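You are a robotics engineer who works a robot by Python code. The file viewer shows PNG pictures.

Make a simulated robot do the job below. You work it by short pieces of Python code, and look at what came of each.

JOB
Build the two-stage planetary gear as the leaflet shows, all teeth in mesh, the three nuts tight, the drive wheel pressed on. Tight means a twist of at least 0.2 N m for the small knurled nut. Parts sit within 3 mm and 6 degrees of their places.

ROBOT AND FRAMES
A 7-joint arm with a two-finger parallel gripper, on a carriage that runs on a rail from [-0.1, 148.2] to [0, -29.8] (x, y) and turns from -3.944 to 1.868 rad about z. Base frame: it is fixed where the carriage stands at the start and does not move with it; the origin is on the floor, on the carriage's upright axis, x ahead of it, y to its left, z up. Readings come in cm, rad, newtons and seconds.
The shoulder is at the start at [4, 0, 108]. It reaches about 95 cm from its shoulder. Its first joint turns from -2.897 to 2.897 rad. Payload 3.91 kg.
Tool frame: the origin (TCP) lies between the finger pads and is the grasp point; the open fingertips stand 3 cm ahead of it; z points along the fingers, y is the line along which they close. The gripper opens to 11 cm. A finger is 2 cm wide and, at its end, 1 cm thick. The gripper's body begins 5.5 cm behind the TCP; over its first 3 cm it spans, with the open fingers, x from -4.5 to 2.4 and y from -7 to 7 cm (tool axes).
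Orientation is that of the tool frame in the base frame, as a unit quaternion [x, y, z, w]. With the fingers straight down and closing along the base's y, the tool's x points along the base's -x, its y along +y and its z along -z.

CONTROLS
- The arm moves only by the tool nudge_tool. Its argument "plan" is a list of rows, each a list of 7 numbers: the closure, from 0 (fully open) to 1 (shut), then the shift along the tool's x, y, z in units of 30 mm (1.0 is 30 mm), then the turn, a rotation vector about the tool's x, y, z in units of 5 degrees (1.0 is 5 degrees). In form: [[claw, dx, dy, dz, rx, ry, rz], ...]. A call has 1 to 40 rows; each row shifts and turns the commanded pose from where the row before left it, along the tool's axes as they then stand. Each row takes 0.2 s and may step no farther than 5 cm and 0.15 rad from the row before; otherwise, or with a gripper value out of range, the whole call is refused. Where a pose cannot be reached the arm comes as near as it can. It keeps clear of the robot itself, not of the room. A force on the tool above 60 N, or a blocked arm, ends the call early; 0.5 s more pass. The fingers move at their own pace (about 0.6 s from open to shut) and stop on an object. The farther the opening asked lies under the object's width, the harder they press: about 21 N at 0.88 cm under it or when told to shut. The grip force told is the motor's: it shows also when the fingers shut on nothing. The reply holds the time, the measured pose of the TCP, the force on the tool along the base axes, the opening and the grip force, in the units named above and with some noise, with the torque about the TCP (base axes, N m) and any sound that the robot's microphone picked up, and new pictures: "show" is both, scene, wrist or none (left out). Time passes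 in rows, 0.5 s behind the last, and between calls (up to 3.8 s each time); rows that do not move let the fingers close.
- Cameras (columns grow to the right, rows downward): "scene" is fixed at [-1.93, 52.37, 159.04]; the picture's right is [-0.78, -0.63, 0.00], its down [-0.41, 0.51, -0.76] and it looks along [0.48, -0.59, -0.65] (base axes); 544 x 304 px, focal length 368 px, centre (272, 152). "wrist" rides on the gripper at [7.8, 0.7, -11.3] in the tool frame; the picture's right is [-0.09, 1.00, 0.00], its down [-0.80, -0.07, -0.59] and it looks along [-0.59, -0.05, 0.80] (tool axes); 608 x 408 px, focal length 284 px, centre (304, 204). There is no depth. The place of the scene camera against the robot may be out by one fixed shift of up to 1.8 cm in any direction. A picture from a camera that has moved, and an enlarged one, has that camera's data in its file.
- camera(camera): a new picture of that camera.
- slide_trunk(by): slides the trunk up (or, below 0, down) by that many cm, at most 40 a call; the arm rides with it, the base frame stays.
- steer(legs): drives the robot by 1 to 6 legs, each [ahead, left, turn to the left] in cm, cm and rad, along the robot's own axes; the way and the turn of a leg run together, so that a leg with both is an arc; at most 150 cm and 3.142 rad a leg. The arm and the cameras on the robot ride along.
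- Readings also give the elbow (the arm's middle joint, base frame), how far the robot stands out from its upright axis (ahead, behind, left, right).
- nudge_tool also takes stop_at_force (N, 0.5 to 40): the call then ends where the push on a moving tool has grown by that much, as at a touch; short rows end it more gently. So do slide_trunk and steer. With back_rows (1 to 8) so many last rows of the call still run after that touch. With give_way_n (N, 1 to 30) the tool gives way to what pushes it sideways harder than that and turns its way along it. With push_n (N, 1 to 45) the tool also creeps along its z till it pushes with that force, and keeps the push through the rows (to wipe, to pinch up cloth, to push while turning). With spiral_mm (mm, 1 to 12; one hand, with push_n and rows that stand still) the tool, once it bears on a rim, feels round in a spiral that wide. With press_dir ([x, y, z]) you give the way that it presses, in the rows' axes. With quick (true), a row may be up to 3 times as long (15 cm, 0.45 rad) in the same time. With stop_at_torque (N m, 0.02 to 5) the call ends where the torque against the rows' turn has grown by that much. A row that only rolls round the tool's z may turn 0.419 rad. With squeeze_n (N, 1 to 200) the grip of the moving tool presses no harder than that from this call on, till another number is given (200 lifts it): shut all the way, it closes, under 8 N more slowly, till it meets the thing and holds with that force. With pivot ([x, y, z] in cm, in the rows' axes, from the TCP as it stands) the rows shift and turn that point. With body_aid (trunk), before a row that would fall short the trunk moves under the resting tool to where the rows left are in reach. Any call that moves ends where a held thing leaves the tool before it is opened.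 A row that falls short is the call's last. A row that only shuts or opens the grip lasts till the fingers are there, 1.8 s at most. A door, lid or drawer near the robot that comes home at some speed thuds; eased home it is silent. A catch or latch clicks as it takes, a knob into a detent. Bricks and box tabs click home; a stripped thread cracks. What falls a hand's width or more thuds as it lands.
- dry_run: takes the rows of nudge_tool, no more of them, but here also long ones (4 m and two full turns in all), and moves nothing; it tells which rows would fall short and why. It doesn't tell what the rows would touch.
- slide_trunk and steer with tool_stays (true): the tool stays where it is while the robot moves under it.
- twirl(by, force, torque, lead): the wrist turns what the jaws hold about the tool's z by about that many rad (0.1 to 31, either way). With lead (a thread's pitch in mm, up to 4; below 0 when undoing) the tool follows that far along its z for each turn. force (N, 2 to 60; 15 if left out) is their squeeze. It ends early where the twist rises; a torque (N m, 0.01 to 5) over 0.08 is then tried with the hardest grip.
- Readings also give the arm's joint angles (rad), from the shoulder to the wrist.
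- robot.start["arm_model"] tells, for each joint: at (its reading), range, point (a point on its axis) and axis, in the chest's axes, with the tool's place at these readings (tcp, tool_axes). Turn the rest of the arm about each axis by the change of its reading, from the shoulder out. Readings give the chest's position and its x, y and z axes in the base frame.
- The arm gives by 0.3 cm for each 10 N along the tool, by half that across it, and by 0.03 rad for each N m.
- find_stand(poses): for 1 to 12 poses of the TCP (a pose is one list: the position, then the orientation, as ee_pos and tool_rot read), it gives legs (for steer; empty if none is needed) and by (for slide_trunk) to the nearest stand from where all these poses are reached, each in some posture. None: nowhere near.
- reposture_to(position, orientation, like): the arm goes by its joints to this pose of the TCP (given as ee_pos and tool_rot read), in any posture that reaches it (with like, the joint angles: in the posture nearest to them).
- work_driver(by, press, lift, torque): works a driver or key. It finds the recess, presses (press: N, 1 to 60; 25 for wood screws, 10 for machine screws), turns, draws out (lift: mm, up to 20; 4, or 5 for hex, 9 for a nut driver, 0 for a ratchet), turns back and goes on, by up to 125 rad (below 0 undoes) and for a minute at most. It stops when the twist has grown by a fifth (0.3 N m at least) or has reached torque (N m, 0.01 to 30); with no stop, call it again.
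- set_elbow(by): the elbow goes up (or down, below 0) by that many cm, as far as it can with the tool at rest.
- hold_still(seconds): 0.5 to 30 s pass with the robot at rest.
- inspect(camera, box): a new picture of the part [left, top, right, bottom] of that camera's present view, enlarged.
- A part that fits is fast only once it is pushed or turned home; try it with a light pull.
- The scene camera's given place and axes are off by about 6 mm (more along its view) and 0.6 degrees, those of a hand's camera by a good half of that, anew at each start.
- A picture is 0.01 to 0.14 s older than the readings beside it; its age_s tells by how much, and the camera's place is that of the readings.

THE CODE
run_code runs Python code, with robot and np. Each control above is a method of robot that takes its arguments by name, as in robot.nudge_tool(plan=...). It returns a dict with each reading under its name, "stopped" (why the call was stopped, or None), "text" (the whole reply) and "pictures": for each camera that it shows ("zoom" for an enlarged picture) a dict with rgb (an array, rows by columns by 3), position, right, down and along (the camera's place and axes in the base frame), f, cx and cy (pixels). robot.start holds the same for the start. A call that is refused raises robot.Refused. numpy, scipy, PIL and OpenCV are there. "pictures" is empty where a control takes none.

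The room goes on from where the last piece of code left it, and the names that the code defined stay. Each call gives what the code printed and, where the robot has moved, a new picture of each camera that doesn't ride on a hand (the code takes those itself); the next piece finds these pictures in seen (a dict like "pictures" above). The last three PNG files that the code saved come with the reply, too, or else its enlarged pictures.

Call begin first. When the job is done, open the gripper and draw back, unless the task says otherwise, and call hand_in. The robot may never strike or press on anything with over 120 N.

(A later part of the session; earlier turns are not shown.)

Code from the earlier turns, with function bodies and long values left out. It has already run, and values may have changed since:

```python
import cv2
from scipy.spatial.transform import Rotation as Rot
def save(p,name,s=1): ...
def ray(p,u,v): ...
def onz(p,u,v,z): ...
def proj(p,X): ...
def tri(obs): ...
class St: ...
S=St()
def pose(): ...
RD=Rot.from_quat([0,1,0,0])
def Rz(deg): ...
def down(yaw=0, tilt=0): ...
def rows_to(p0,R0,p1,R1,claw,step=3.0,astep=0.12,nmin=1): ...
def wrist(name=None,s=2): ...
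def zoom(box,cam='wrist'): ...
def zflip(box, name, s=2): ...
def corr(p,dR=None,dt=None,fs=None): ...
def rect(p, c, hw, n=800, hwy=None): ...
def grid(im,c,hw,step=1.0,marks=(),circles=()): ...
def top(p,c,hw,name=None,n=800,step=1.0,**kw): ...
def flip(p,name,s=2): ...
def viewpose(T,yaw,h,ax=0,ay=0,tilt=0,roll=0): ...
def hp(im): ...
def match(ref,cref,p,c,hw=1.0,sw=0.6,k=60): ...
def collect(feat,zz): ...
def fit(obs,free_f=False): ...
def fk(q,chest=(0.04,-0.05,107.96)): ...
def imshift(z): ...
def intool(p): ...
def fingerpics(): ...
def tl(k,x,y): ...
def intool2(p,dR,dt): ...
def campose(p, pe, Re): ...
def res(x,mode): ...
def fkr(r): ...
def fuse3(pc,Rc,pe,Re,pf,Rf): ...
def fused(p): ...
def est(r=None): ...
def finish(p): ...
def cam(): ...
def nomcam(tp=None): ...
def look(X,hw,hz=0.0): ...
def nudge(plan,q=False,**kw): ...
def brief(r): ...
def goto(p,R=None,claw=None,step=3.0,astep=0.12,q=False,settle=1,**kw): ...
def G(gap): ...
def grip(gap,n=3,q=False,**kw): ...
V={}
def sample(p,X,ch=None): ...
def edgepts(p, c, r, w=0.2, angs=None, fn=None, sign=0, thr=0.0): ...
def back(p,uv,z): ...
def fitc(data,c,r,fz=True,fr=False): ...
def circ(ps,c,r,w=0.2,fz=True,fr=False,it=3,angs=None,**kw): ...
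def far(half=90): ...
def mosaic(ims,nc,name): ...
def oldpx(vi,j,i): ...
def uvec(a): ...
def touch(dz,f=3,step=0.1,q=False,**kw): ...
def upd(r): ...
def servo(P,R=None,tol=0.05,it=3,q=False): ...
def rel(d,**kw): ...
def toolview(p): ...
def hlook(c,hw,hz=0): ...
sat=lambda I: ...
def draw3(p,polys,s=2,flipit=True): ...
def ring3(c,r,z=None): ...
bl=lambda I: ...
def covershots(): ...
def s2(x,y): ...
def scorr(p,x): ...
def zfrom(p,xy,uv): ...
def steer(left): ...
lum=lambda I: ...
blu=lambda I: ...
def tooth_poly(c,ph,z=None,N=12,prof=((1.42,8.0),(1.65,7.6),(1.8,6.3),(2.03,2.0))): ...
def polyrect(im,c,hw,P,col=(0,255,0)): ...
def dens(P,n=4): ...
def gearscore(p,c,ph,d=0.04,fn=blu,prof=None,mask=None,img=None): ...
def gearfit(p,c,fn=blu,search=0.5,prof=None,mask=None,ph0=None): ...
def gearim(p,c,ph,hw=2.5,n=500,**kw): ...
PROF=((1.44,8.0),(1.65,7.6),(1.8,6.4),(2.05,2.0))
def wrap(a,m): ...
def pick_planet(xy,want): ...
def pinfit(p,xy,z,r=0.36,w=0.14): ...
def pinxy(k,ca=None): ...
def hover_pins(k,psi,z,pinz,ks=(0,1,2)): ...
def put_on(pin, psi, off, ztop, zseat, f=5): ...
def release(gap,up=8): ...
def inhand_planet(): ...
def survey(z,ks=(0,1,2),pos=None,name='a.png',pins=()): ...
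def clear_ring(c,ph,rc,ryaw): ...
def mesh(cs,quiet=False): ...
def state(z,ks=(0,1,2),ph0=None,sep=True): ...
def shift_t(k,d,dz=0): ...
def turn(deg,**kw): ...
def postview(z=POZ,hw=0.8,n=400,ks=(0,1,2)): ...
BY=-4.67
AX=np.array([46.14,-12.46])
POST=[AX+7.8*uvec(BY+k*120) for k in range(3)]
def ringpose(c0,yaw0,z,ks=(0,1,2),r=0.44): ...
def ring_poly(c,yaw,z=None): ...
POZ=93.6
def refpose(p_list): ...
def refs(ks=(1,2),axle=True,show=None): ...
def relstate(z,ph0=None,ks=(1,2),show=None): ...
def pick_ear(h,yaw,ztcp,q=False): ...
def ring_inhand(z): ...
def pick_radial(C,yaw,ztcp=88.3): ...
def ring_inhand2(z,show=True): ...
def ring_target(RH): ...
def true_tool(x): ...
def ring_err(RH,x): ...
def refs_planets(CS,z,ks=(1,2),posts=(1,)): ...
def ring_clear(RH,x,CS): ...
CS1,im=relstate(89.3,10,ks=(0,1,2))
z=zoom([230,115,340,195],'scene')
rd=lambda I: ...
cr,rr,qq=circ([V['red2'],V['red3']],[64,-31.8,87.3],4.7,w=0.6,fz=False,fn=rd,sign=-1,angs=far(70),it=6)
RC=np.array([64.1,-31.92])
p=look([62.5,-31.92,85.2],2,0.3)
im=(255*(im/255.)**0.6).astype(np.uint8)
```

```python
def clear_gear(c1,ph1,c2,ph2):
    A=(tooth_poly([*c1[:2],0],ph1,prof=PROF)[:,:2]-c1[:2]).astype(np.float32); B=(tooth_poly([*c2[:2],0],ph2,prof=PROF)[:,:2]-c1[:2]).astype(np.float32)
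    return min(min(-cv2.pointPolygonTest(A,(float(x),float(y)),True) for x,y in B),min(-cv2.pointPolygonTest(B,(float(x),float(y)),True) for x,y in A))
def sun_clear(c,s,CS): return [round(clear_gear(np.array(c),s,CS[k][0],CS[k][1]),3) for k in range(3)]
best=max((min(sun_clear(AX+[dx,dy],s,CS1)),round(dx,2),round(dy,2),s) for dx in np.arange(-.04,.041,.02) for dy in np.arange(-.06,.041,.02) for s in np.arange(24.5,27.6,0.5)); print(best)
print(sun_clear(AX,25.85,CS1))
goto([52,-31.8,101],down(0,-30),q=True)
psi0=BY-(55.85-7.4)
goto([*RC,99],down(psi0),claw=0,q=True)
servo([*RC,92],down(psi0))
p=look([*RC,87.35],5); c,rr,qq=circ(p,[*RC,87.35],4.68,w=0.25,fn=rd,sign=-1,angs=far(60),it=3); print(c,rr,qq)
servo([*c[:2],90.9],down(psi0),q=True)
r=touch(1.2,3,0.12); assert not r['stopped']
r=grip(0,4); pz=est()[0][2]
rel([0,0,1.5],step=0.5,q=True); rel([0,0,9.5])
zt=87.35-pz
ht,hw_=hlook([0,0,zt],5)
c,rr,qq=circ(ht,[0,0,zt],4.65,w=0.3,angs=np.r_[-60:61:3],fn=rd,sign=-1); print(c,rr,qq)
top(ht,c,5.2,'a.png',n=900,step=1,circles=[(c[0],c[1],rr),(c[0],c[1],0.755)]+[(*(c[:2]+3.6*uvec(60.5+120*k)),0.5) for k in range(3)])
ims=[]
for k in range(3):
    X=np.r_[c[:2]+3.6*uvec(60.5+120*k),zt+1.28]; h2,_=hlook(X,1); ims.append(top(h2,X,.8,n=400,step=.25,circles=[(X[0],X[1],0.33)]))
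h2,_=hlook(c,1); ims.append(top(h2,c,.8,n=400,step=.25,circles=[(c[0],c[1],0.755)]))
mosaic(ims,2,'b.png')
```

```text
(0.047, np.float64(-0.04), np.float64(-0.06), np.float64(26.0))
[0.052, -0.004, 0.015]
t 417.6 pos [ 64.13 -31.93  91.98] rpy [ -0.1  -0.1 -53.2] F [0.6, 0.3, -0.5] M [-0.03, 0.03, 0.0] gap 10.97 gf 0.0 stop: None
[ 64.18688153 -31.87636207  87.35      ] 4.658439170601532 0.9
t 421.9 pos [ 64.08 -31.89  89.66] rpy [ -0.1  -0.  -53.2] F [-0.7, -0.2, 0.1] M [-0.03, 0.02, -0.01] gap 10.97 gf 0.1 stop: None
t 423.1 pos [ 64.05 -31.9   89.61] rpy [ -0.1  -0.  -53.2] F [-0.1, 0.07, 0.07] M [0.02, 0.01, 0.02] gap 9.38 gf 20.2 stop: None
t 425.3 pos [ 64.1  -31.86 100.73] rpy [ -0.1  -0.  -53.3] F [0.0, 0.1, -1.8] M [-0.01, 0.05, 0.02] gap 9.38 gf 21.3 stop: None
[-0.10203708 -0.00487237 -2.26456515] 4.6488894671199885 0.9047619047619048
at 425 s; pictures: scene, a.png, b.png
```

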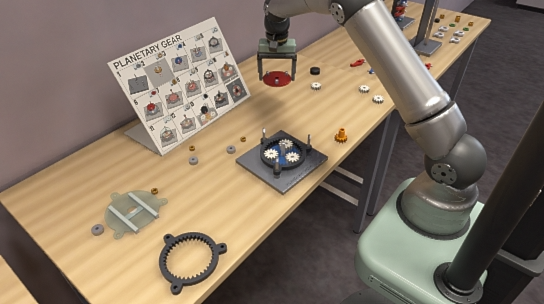

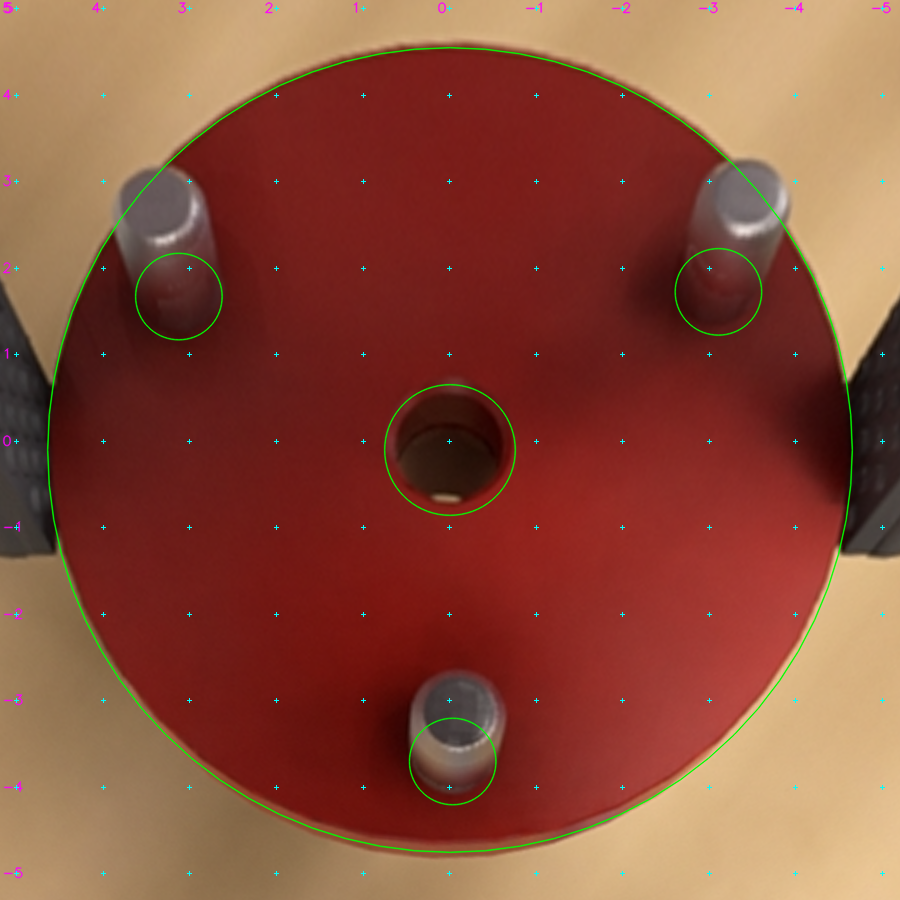

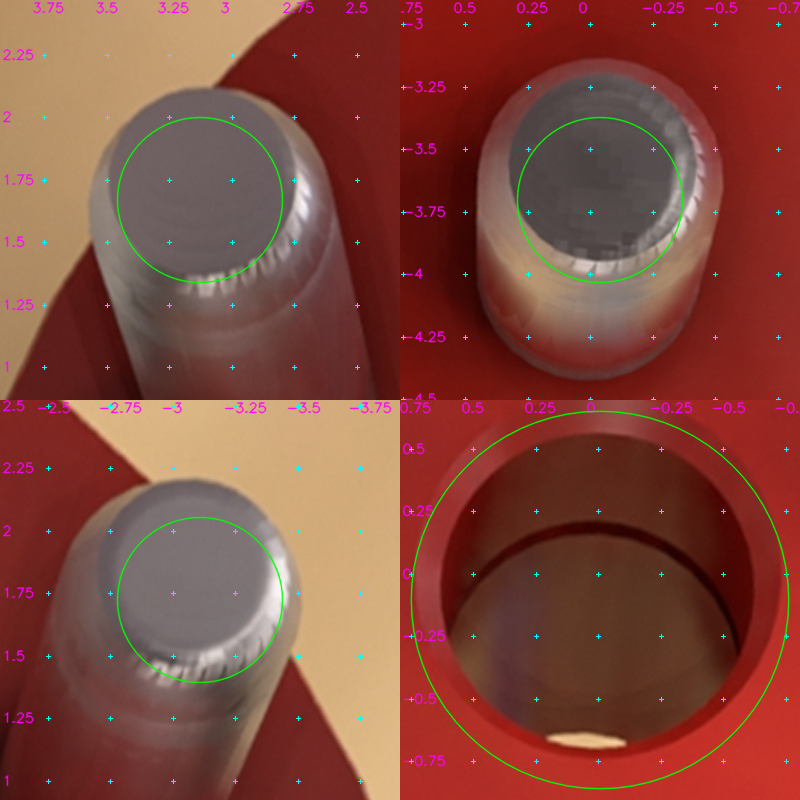

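```python
def vservo(P,psi,off=(0,0,-3),tol=0.04,it=4,ks=(1,2),atol=0.25):
    # bring the hand-frame point off to xy P[:2] (TCP height P[2]) using the posts as the reference
    for i in range(it+1):
        fix,x=refs(ks,False); p,R=true_tool(x); Rh=R*RD.inv()
        h=p+Rh.apply(off); e=np.r_[P[:2]-h[:2],P[2]-p[2]]; rv=np.degrees((down(psi)*R.inv()).as_rotvec())
        print('  err',np.round(e,3),'rot',np.round(rv,2))
        if (np.abs(e[:2]).max()<tol and abs(rv[2])<atol and abs(e[2])<0.15) or i==it: break
        goto(S.cmd[0]+0.7*e,Rot.from_rotvec(np.radians(rv)*[0.3,0.3,0.8])*S.cmd[1],q=True,settle=2)
    return e,rv,x
psi=56.0-60.77; P=AX+[-0.02,-0.03]; off=(0.03,0,zt-2.35)
goto([*P,101],down(psi),q=True)
goto([P[0]-0.03,P[1],97.6],q=True)
e,rv,x=vservo(np.r_[P,97.5],psi,off)
r=touch(2.0,6,0.07)
flip(look([*AX,93],7),'a.png')
```

```text
pose fix [-0.    0.01  0.05] [-0.034 -0.004 -0.002] res 0.0
  err [0.086 0.03  0.059] rot [-0.17 -0.    0.25]
pose fix [-0.01  0.01 -0.06] [-0.032 -0.059 -0.009] res 0.0
  err [-0.015 -0.047  0.024] rot [-0.2  -0.04  0.23]
pose fix [-0.01  0.01  0.12] [-0.076 -0.035  0.02 ] res 0.001
  err [-0.08   0.05  -0.038] rot [-0.2  -0.03 -0.28]
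pose fix [-0.02  0.01  0.02] [-0.058 -0.059 -0.006] res 0.001
  err [0.062 0.012 0.031] rot [-0.19 -0.07 -0.26]
pose fix [-0.01 -0.    0.05] [ 0.004 -0.039 -0.   ] res 0.001
  err [ 0.039  0.062 -0.041] rot [0.21 0.2  0.27]
t 437.6 pos [ 46.14 -12.39  95.48] rpy [-0.3  0.1 -4.9] F [0.2, 0.3, -2.5] M [0.05, -0.01, 0.03] gap 9.38 gf 21.2 stop: None
at 438 s; pictures: scene, a.png
```

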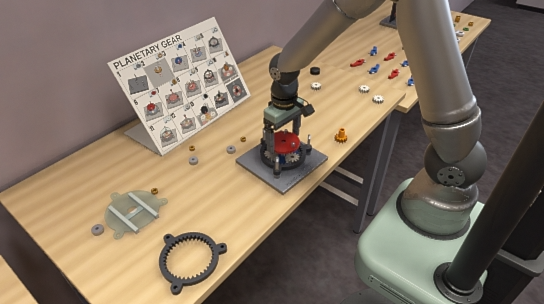

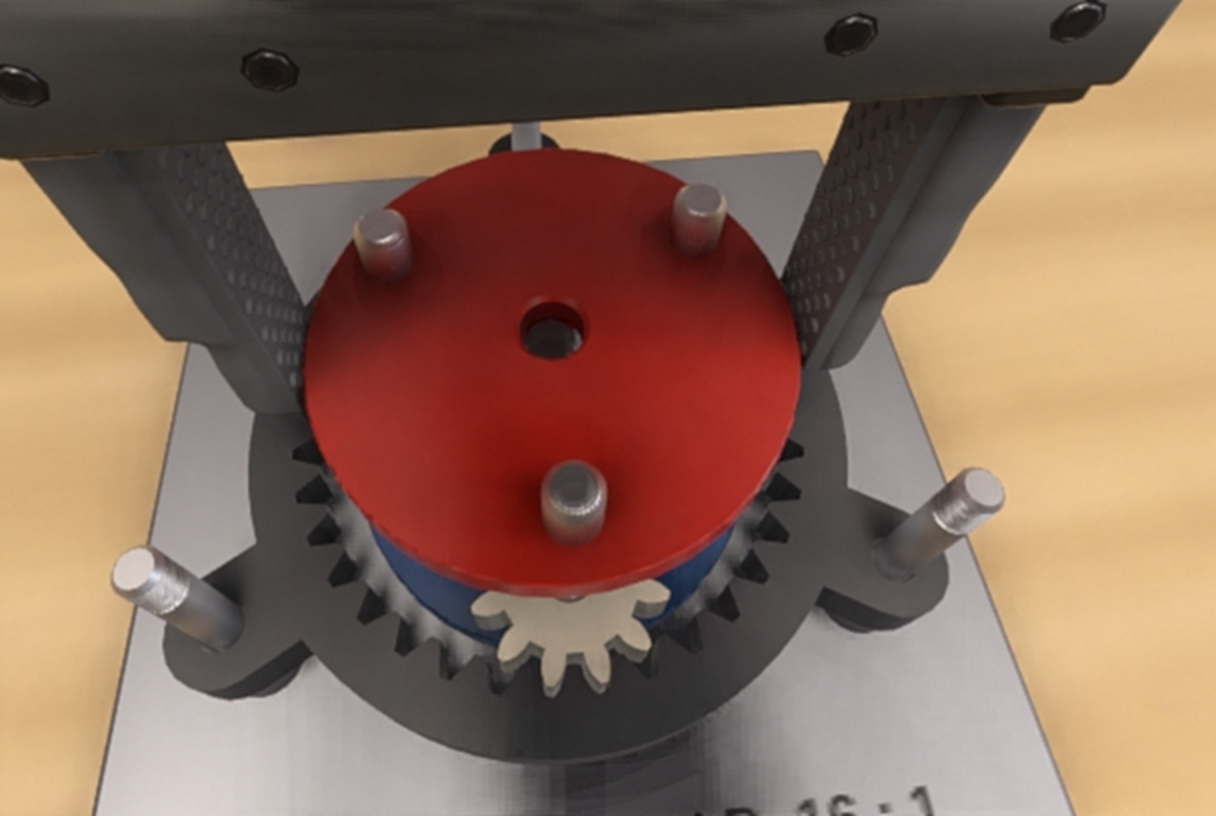

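```python
r=touch(1.3,6,0.08)
e,rv,x=vservo(np.r_[P,94.15],psi,off,tol=0.035,it=3,atol=0.5)
r=touch(1.9,5,0.05)
flip(look([*AX,91],7),'a.png')
```

```text
t 441.3 pos [ 46.12 -12.43  94.16] rpy [-0.3  0.  -4.9] F [-0.4, 0.5, -2.3] M [0.05, -0.02, 0.0] gap 9.38 gf 20.7 stop: None
pose fix [ 0.   0.  -0.1] [-0.025 -0.012 -0.021] res 0.001
  err [-0.001 -0.002  0.009] rot [ 0.32 -0.04  0.21]
t 448.9 pos [ 46.14 -12.41  92.75] rpy [-0.4  0.  -5. ] F [-0.4, -0.5, -1.5] M [-0.01, -0.01, -0.01] gap 9.38 gf 21.1 stop: stopped in row 36: the force on the tool changed by as much as was asked; the commanded pose now lies on the row's line, as far along as the tool got
    stopped in row 36: the force on the tool changed by as much as was asked; the commanded pose now lies on the row's line, as far along as the tool got
at 449 s; pictures: scene, a.png
```

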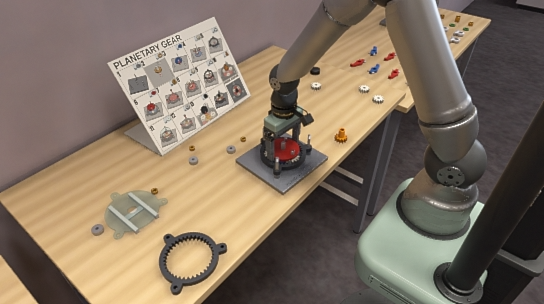

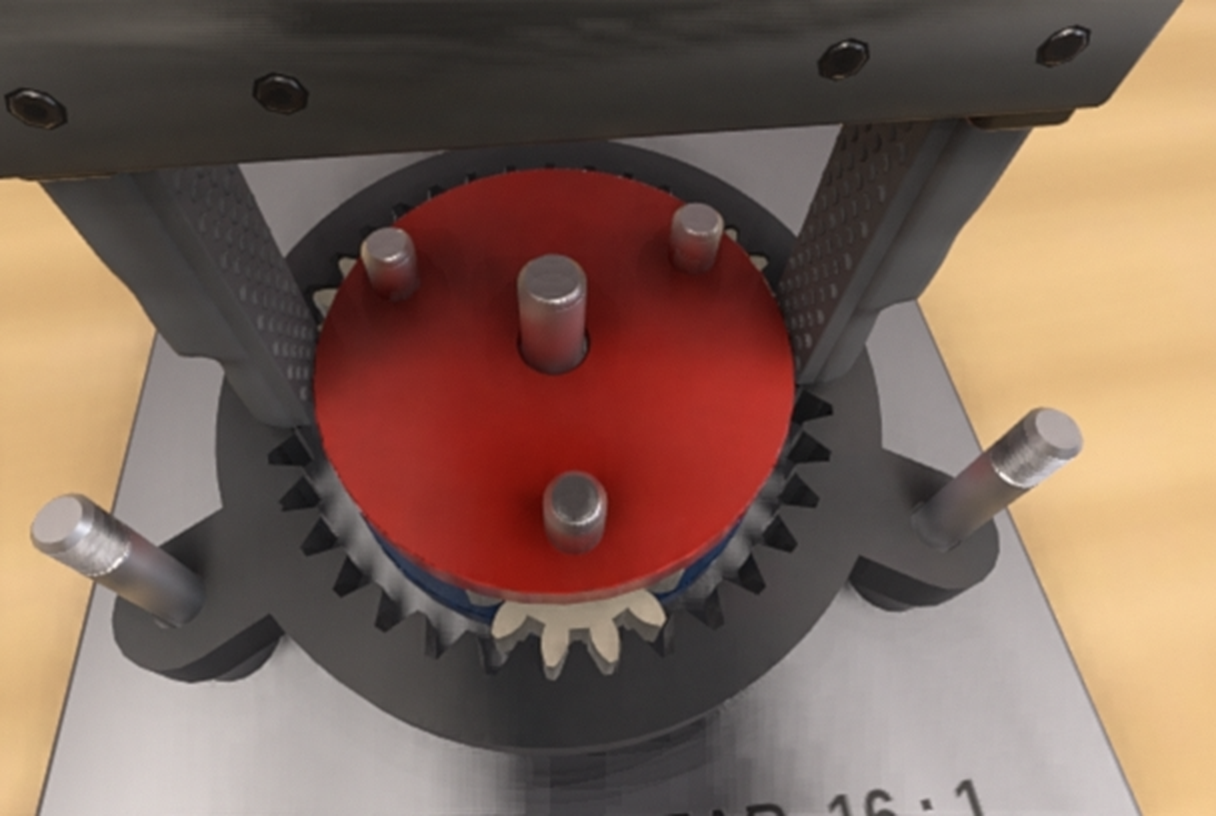

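```python
release(10.3,7)
goto([AX[0]-0.3,AX[1],99.5],down(BY),claw=0,q=True)
fix,x=refs((1,2),False)
p=fix(look([*AX,90.3],5.2)); c,rr,qq=circ(p,[*AX,90.3],4.68,w=0.2,fn=rd,sign=-1,angs=far(70),it=3); print('red disc',c,rr,qq)
CA=56.0; PINZ2=91.55
top(p,[*AX,PINZ2],5.2,'a.png',n=900,circles=[(*pinxy(k),0.33) for k in range(3)])
goto([56,-10,100],down(0),claw=G(9),q=True)
V['s1']=look([62.3,-9.7,85.8],5)
goto([62.5,-10,96],down(0),q=True)
V['s2']=look([62.3,-9.7,85.8],5)
mosaic([top(V[k],[62.3,-9.7,85.9],5,n=750) for k in('s1','s2')],2,'b.png')
```

```text
pose fix [ 0.    0.01 -0.05] [-0.031 -0.003 -0.051] res 0.001
red disc [ 46.28087561 -12.51813309  90.3       ] 4.609982681975608 0.8163265306122449
at 455 s; pictures: scene, a.png, b.png
```

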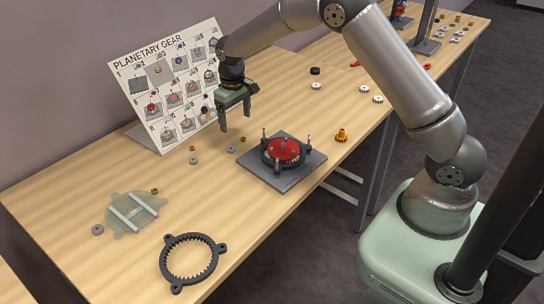

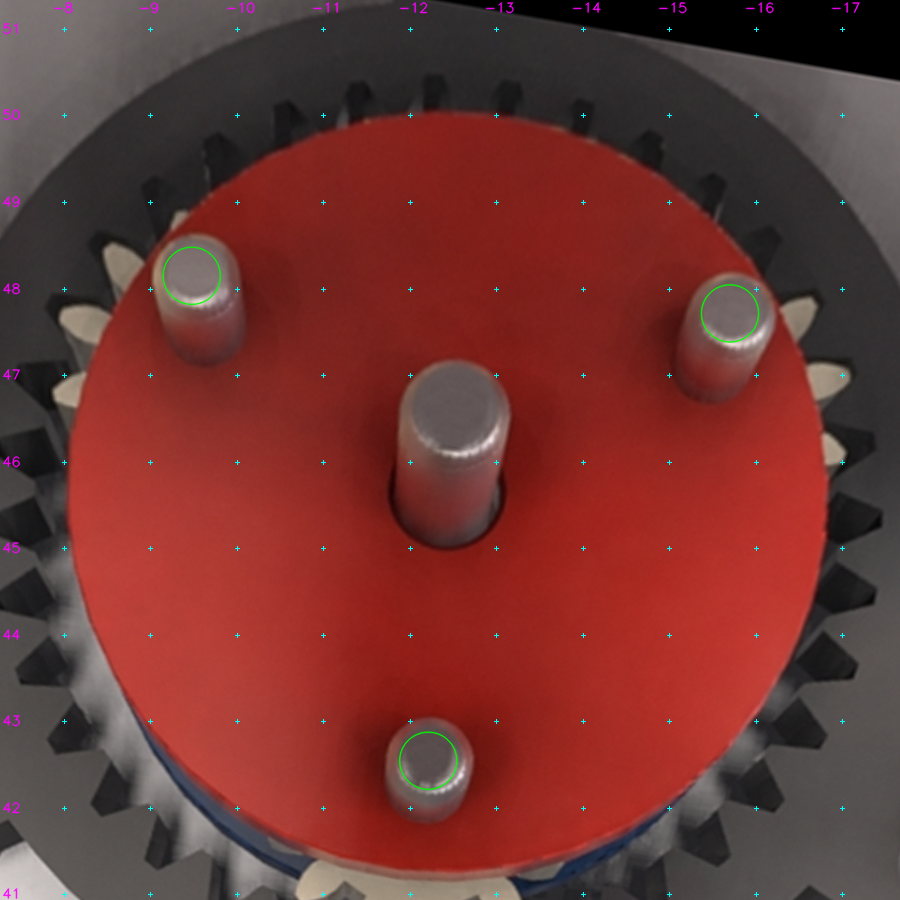

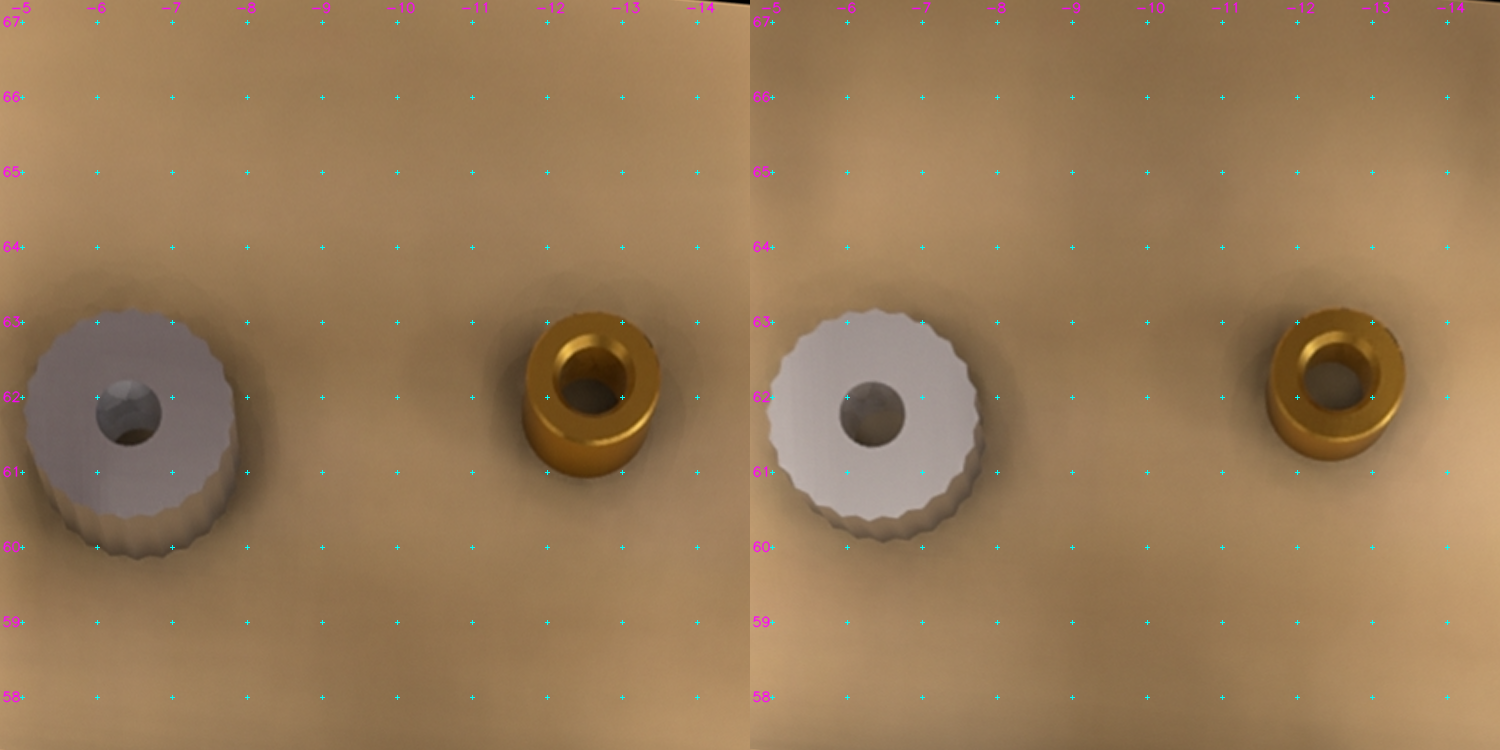

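```python
def pick_round(xy,psi,ztop,r_out,r_hole,gap,ztcp=88.2,fn=None,sign=0,zs=96,w=0.5):
    goto([xy[0],xy[1],max(S.cmd[0][2],zs)],down(psi),claw=G(max(gap,6)),q=True)
    goto([xy[0],xy[1],93.5],q=True)
    p=look([*xy,ztop],2.0); c,r_,qq=circ(p,[*xy,ztop],r_out,w=w,fr=True,it=5,fn=fn,sign=sign,angs=far(85))
    c2,r2,q2=circ(p,c,r_hole,w=0.07,fr=True,it=2) if r_hole else (c,0,1)
    print('part',np.round(c,2),round(qq,2),'hole',np.round(c2-c,2),round(q2,2))
    im0=top(p,[*xy,ztop],2,n=500,step=.5,circles=[(c[0],c[1],r_out),(c2[0],c2[1],r2)])
    save(im0,'pick.png')
    assert qq>0.55
    goto([c[0],c[1],ztop+4.5],claw=G(gap),q=True)
    servo([c[0],c[1],ztop+3.3],down(psi),q=True)
    r=touch(ztop+3.3-ztcp,3,0.15,q=True); assert not r['stopped']
    r=grip(0,4); pz=est()[0][2]
    rel([0,0,1.5],step=0.5,q=True); rel([0,0,9],q=True)
    z=ztop-pz; ht,_=hlook([0,0,z],r_out+0.5)
    c,r_,qq=circ(ht,[0,0,z],r_out,w=0.25,fr=True,it=4,fn=fn,sign=sign,angs=np.r_[-55:56:3])
    c2,r2,q2=circ(ht,c,r_hole,w=0.09,fr=True,it=3) if r_hole else (c,0,1)
    print('in hand',np.round(c,3),round(qq,2),'hole',np.round(c2,3),round(q2,2))
    S.held=dict(c=c,hole=c2,bot=85.0-pz)
    return [im0,top(ht,c,r_out+0.5,n=500,step=.5,circles=[(c[0],c[1],r_out),(c2[0],c2[1],r2)])]
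def hover_post(k,psi,h=2.8):
    off=(S.held['c'][0],0,S.held['bot']); z=POZ+h-S.held['bot']
    t=POST[k]-Rz(psi).apply(off)[:2]
    goto([*S.cmd[0][:2],max(S.cmd[0][2],z)],q=True)
    goto([*t,max(S.cmd[0][2],z)],down(psi),q=True); goto([*t,z],q=True)
    e,rv,x=vservo(np.r_[POST[k],z],psi,off,tol=0.05,it=2,ks=(k,),atol=1)
    sh=[]; refs((k,),False,sh); return cv2.resize(sh[0],(500,500))
ims=pick_round((62.28,-12.57),BY,86.0,0.88,0.54,3.2,fn=sat,sign=-1)
ims.append(hover_post(0,BY)); mosaic(ims,3,'a.png')
```

```text
part [ 62.22 -12.52  86.  ] 1.0 hole [ 0.05 -0.01  0.  ] 0.78
t 463.3 pos [ 62.23 -12.44  88.2 ] rpy [-0.1 -0.  -4.8] F [0.14, 0.03, 0.04] M [-0.02, 0.0, 0.04] gap 1.59 gf 21.1 stop: None
in hand [-0.014  0.    -2.199] 1.0 hole [ 4.000e-02 -2.000e-03 -2.199e+00] 0.9
pose fix [-0.    0.01 -0.02] [-0.055 -0.015 -0.024] res 0.001
  err [-0.07   0.105  0.215] rot [0.15 0.04 0.17]
pose fix [-0.   -0.   -0.01] [ 0.006 -0.022  0.004] res 0.0
  err [ 0.037  0.011 -0.053] rot [ 0.17 -0.04  0.08]
pose fix [-0.   -0.   -0.01] [ 0.006 -0.021  0.004] res 0.0
at 468 s; pictures: scene, pick.png, a.png
```

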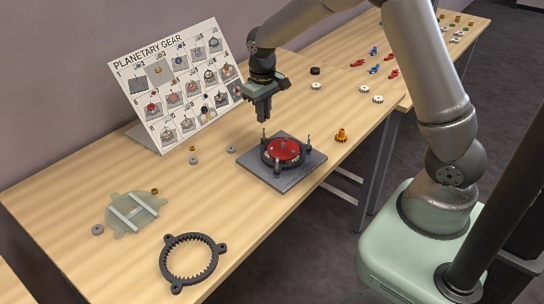

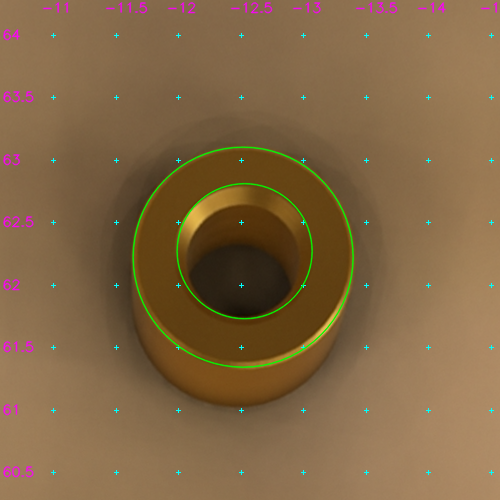

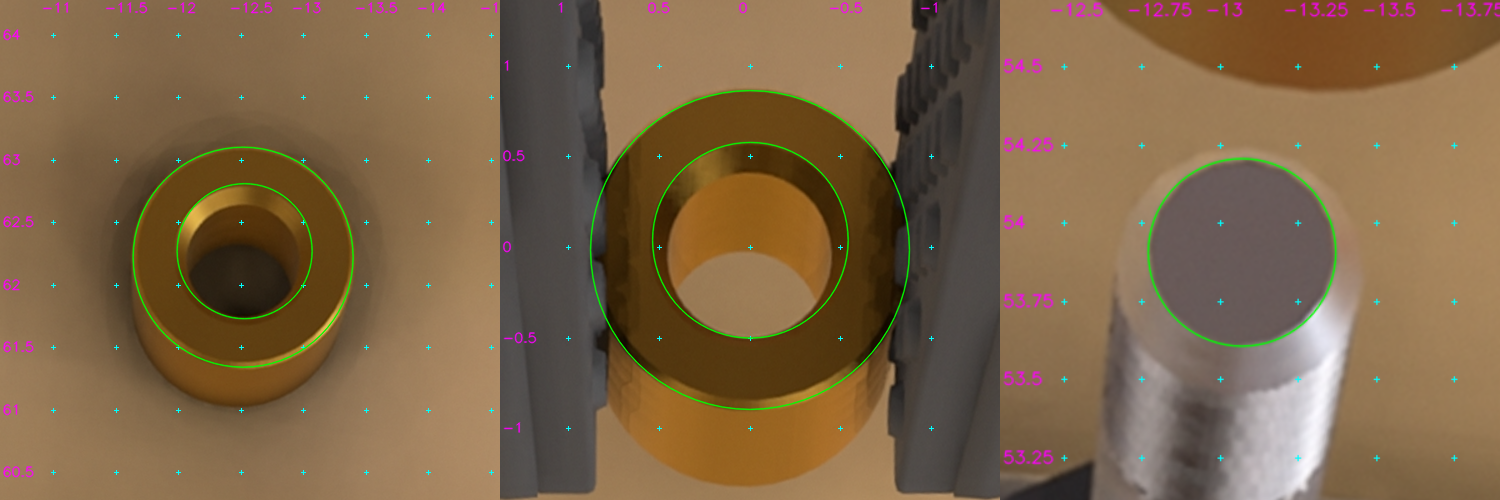

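```python
def slide_post(k,psi,zseat):
    off=(S.held['c'][0],0,0); t=POST[k]-Rz(psi).apply(off)[:2]
    rel([0,0,-2.4],step=0.8,q=True)
    p=est()[0]; print('entry off',np.round(p[:2]-t,2),round(p[2]+S.held['bot']-POZ,2))
    r=touch(1.6,6,0.08,q=True)
    if not r['stopped']:
        r=touch(est()[0][2]+S.held['bot']-zseat+0.4,7,0.1,q=True)
    d=est()[0][2]+S.held['bot']-zseat; print('above seat',round(d,2)); return d
d=slide_post(0,BY,89.35)
flip(look([*POST[0],90],2,3),'a.png',1.3)
if abs(d)<0.3: release(2.8,9)
```

```text
entry off [-0.04  0.07] 0.45
t 480.7 pos [ 53.91 -13.02  92.71] rpy [-0.2  0.  -4.7] F [-0.1, -0.5, 0.3] M [0.01, -0.02, -0.02] gap 1.59 gf 21.0 stop: stopped in row 34: the force on the tool changed by as much as was asked; the commanded pose now lies on the row's line, as far along as the tool got
    stopped in row 34: the force on the tool changed by as much as was asked; the commanded pose now lies on the row's line, as far along as the tool got
above seat 0.17
at 484 s; pictures: scene, a.png
```

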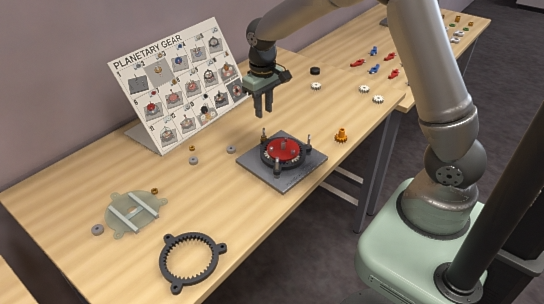

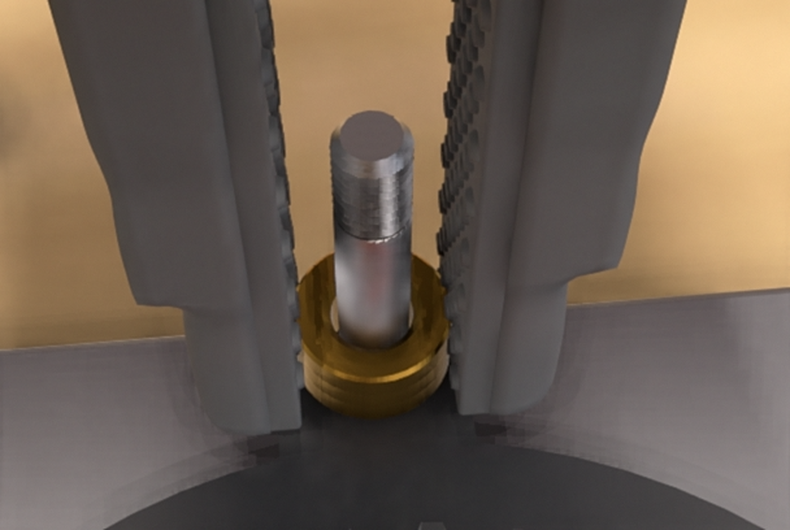

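```python
print(robot.dry_run(plan=rows_to(*S.cmd,[71.6,0.6,96],down(BY),0))['text'])
goto([64,0.6,100],down(BY),claw=G(8),q=True)
p=look([71,1,86],6); top(p,[71,1,86],7,'b.png',n=700)
c,r_,qq=circ(p,[71.6,0.6,86],0.88,w=0.6,fr=True,it=5,fn=sat,sign=-1,angs=far(85)); print(c,qq)
z=zoom([150,60,280,190],'scene'); save(z,'s.png',1.5)
```

```text
every row is in reach
[71.128097    0.63072067 86.        ] 0.5471698113207547
at 486 s; pictures: scene, b.png, s.png
```

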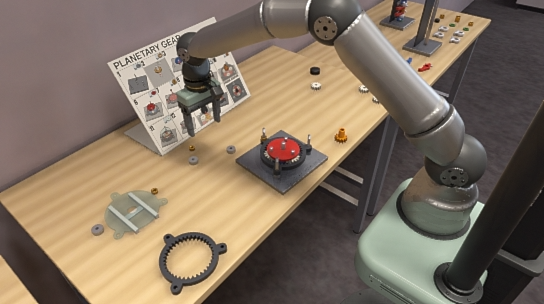

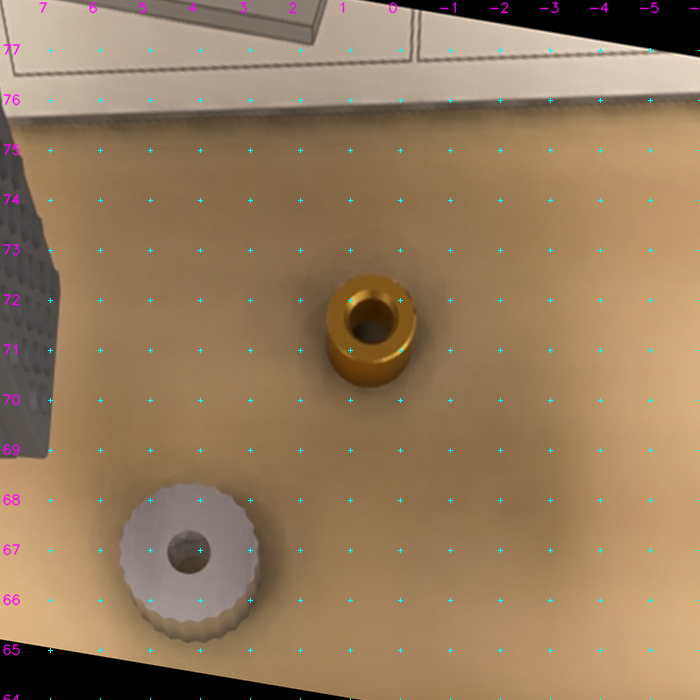

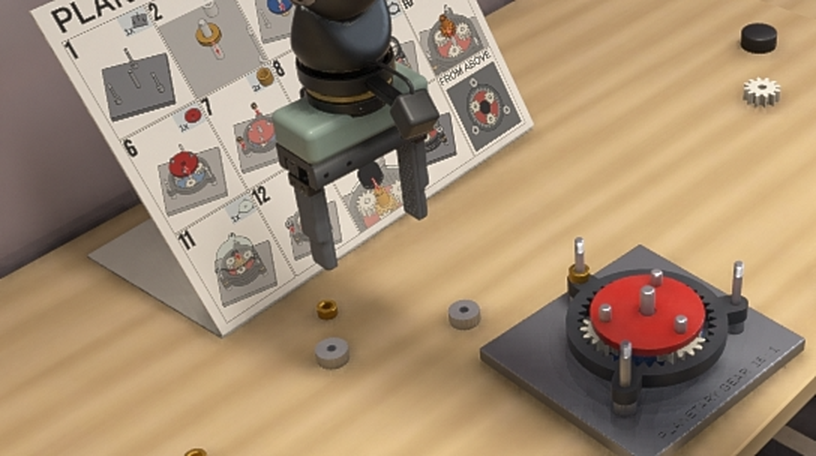

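```python
ims=pick_round((71.6,0.6),BY,86.0,0.88,0.54,3.2,fn=sat,sign=-1,w=0.3)
goto([62,0,100],q=True)
ims.append(hover_post(2,BY)); mosaic(ims,3,'a.png')
```

```text
part [71.66  0.58 86.  ] 1.0 hole [ 0.04 -0.01  0.  ] 0.79
t 493.2 pos [71.66  0.62 88.23] rpy [ 0.2 -0.3 -4.8] F [0.08, 0.14, -0.12] M [-0.01, 0.0, 0.03] gap 1.63 gf 21.3 stop: None
in hand [ 0.012 -0.003 -2.227] 1.0 hole [ 0.067 -0.005 -2.227] 0.9
post 2 poor 0.7608695652173914
Traceback (most recent call last):
  File "code72", line 27, in hover_post
    e,rv,x=vservo(np.r_[POST[k],z],psi,off,tol=0.05,it=2,ks=(k,),atol=1)
           ~~~~~~^^^^^^^^^^^^^^^^^^^^^^^^^^^^^^^^^^^^^^^^^^^^^^^^^^^^^^^
  File "code69", line 5, in vservo
    fix,x=refs(ks,False); p,R=true_tool(x); Rh=R*RD.inv()
          ~~~~^^^^^^^^^^
  File "code51", line 36, in refs
    fix,s=refpose(L)
          ~~~~~~~^^^
  File "code51", line 14, in refpose
    o=uvs[0][0]['position']
      ~~~^^^
IndexError: list index out of range
at 500 s; pictures: scene, pick.png
```

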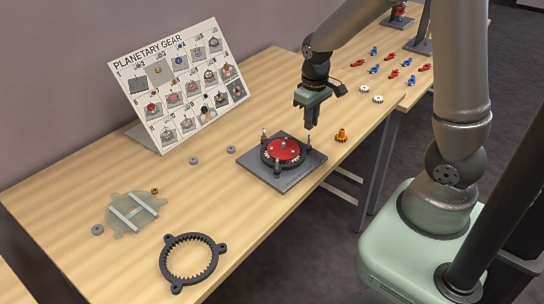

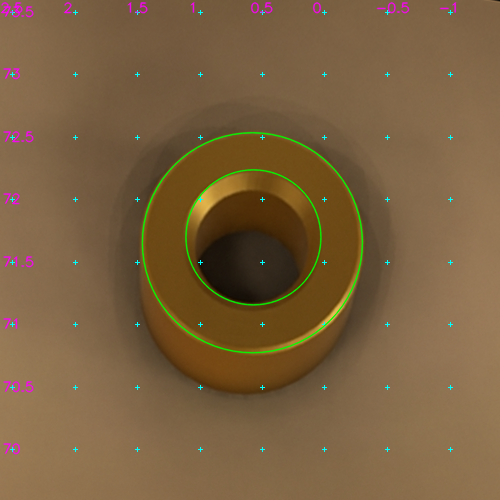

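```python
def refs(ks=(1,2),axle=False,show=None,qmin=0.7):
    L=[]
    for k in ks:
        X=np.r_[POST[k],POZ]; pp=look(X,1); c,r_,qq=circ(pp,X,0.3,w=0.2,it=4,fr=True)
        if qq>qmin: L.append((pp,c,X))
        else: print('post',k,'poor',round(qq,2))
        if show is not None: show.append(top(pp,X,.8,n=400,step=.25,circles=[(c[0],c[1],r_)]))
    if not L: return (lambda p:p),np.zeros(6)
    fix,s=refpose(L)
    print('pose fix',np.round(np.degrees(s.x[:3]),2),np.round(s.x[3:],3),'res',np.round(np.abs(s.fun[:-6]).max()*0.01,3))
    return fix,s.x
im=hover_post(2,BY); mosaic(ims+[im],3,'a.png')
```

```text
pose fix [-0.01  0.03 -0.03] [-0.1   -0.034 -0.044] res 0.001
  err [0.089 0.16  0.147] rot [-0.56  0.12 -0.35]
pose fix [-0.01  0.   -0.04] [-0.007 -0.062  0.   ] res 0.001
  err [0.03  0.071 0.024] rot [-0.15 -0.02 -0.08]
pose fix [-0.01  0.02 -0.05] [-0.073 -0.055 -0.029] res 0.001
  err [-0.059 -0.003 -0.038] rot [-0.15  0.01 -0.04]
pose fix [-0.01  0.02 -0.05] [-0.073 -0.054 -0.029] res 0.001
at 503 s; pictures: scene, a.png
```

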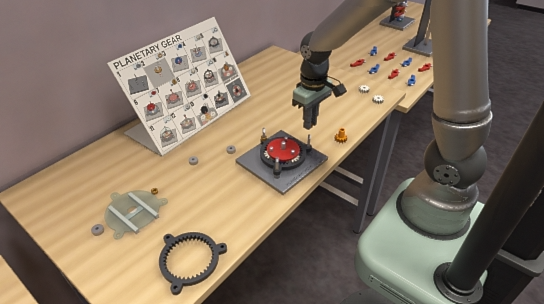

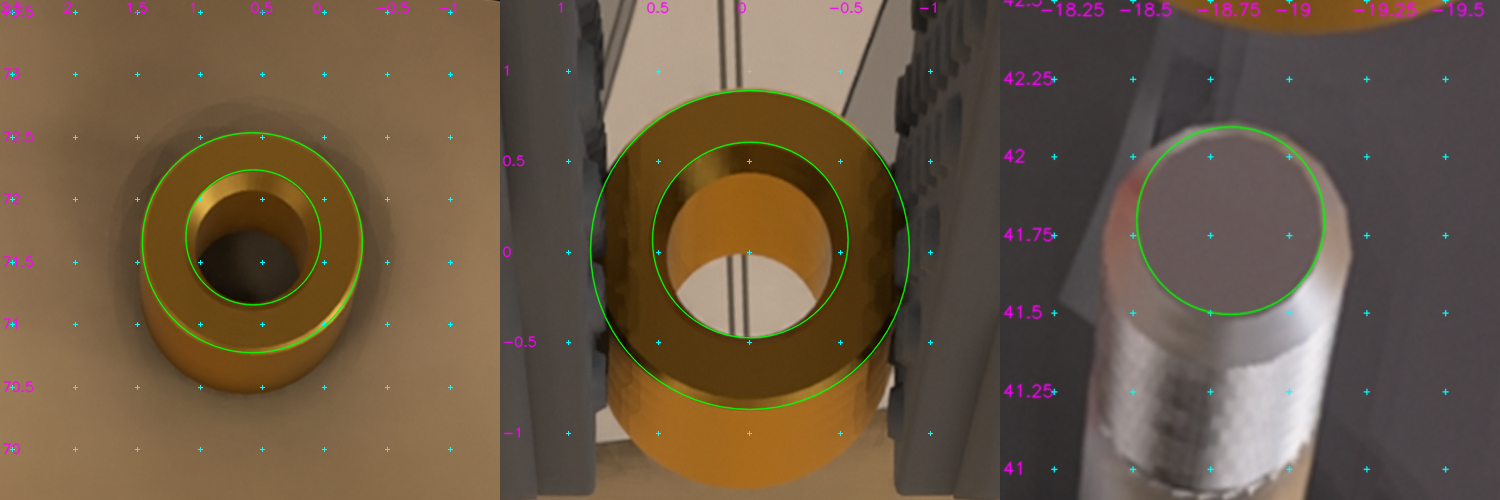

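```python
rel([-0.04,0,0],q=True)
d=slide_post(2,BY,89.35)
flip(look([*POST[2],90],2,3),'a.png',1.3)
if abs(d)<0.3:
    release(2.8,9)
    goto([48,0,102],q=True)
    steer(15)
    goto([62,19,98],down(0),claw=G(9),q=True)
    p=look([65.5,20,86],5); top(p,[65.5,20,86.0],5,'b.png',n=700)
    top(p,[65.5,20,87.0],5,'c.png',n=700)
```

```text
entry off [0.09 0.08] 0.41
t 516.6 pos [ 41.69 -18.82  92.64] rpy [ 0.2  0.1 -4.7] F [-1.4, -1.0, 0.6] M [0.0, 0.01, 0.0] gap 1.63 gf 21.2 stop: stopped in row 34: the force on the tool changed by as much as was asked; the commanded pose now lies on the row's line, as far along as the tool got
    stopped in row 34: the force on the tool changed by as much as was asked; the commanded pose now lies on the row's line, as far along as the tool got
above seat 0.06
t 523.3 pos [ 48.14  14.72 102.04] rpy [ 0.1 -0.  -4.6] F [-0.6, 0.6, -0.4] M [-0.05, 0.01, 0.04] gap 2.77 gf 0.0 stop: None
[0.14, -0.39, 0.001] [-0.01, -0.36, 108.0] [[1.0, 0.0001, 0.0], [-0.0001, 1.0, -0.0001], [0.0, 0.0001, 1.0]]
at 525 s; pictures: scene, a.png, b.png, c.png
```

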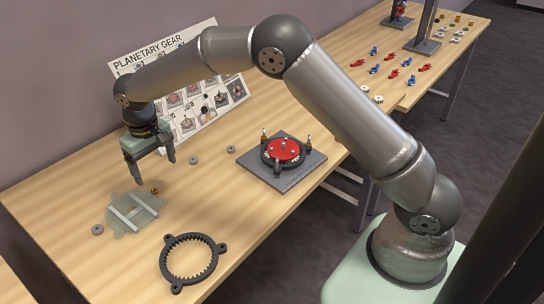

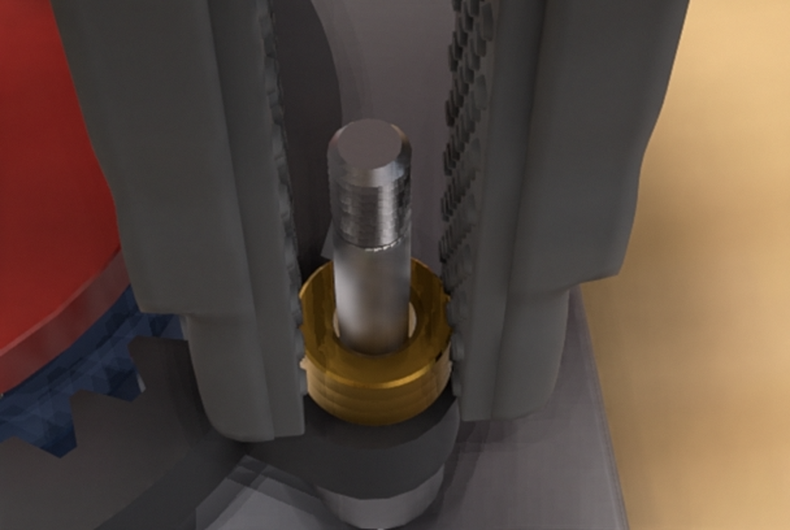

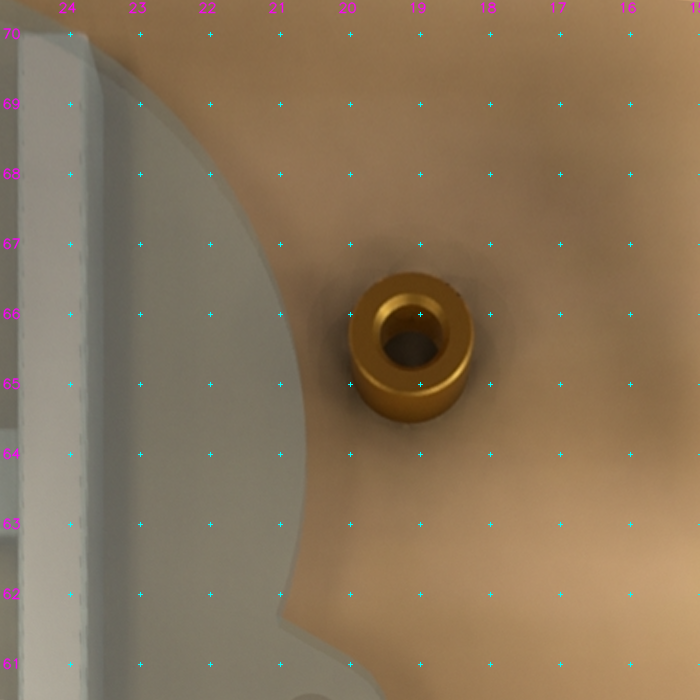

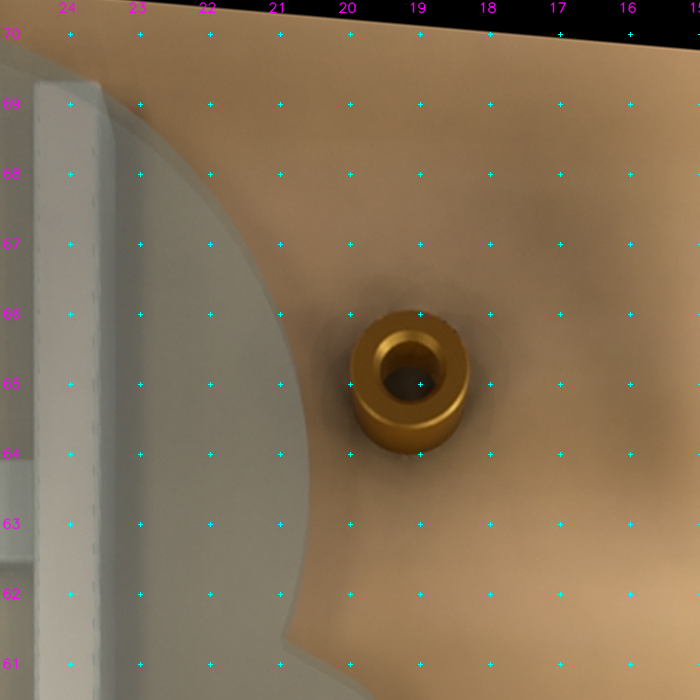

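```python
ims=pick_round((65.72,19.13),-76.2,86.0,0.88,0.54,3.0,fn=sat,sign=-1,w=0.3)
goto([55,8,100],down(BY),q=True)
ims.append(hover_post(1,BY)); mosaic(ims,3,'a.png')
```

```text
part [65.86 19.18 86.  ] 1.0 hole [ 0.   -0.05  0.  ] 0.79
t 535.3 pos [65.84 19.09 88.16] rpy [ -0.   -0.2 -76. ] F [0.08, 0.09, -0.13] M [-0.01, 0.05, 0.0] gap 1.68 gf 21.3 stop: None
in hand [-0.062  0.003 -2.164] 1.0 hole [-1.000e-02  2.000e-03 -2.164e+00] 0.84
pose fix [0.   0.01 0.01] [-0.024  0.017 -0.012] res 0.0
  err [ 0.075 -0.075 -0.006] rot [ 0.18 -0.09 -0.1 ]
pose fix [0.01 0.01 0.04] [-0.019  0.061 -0.013] res 0.001
  err [ 0.083 -0.065 -0.009] rot [ 0.19 -0.09  0.04]
pose fix [0.01 0.   0.03] [-0.013  0.039 -0.009] res 0.0
  err [ 0.016  0.021 -0.043] rot [ 0.21 -0.04 -0.08]
pose fix [0.01 0.   0.03] [-0.014  0.039 -0.009] res 0.0
at 545 s; pictures: scene, pick.png, a.png
```

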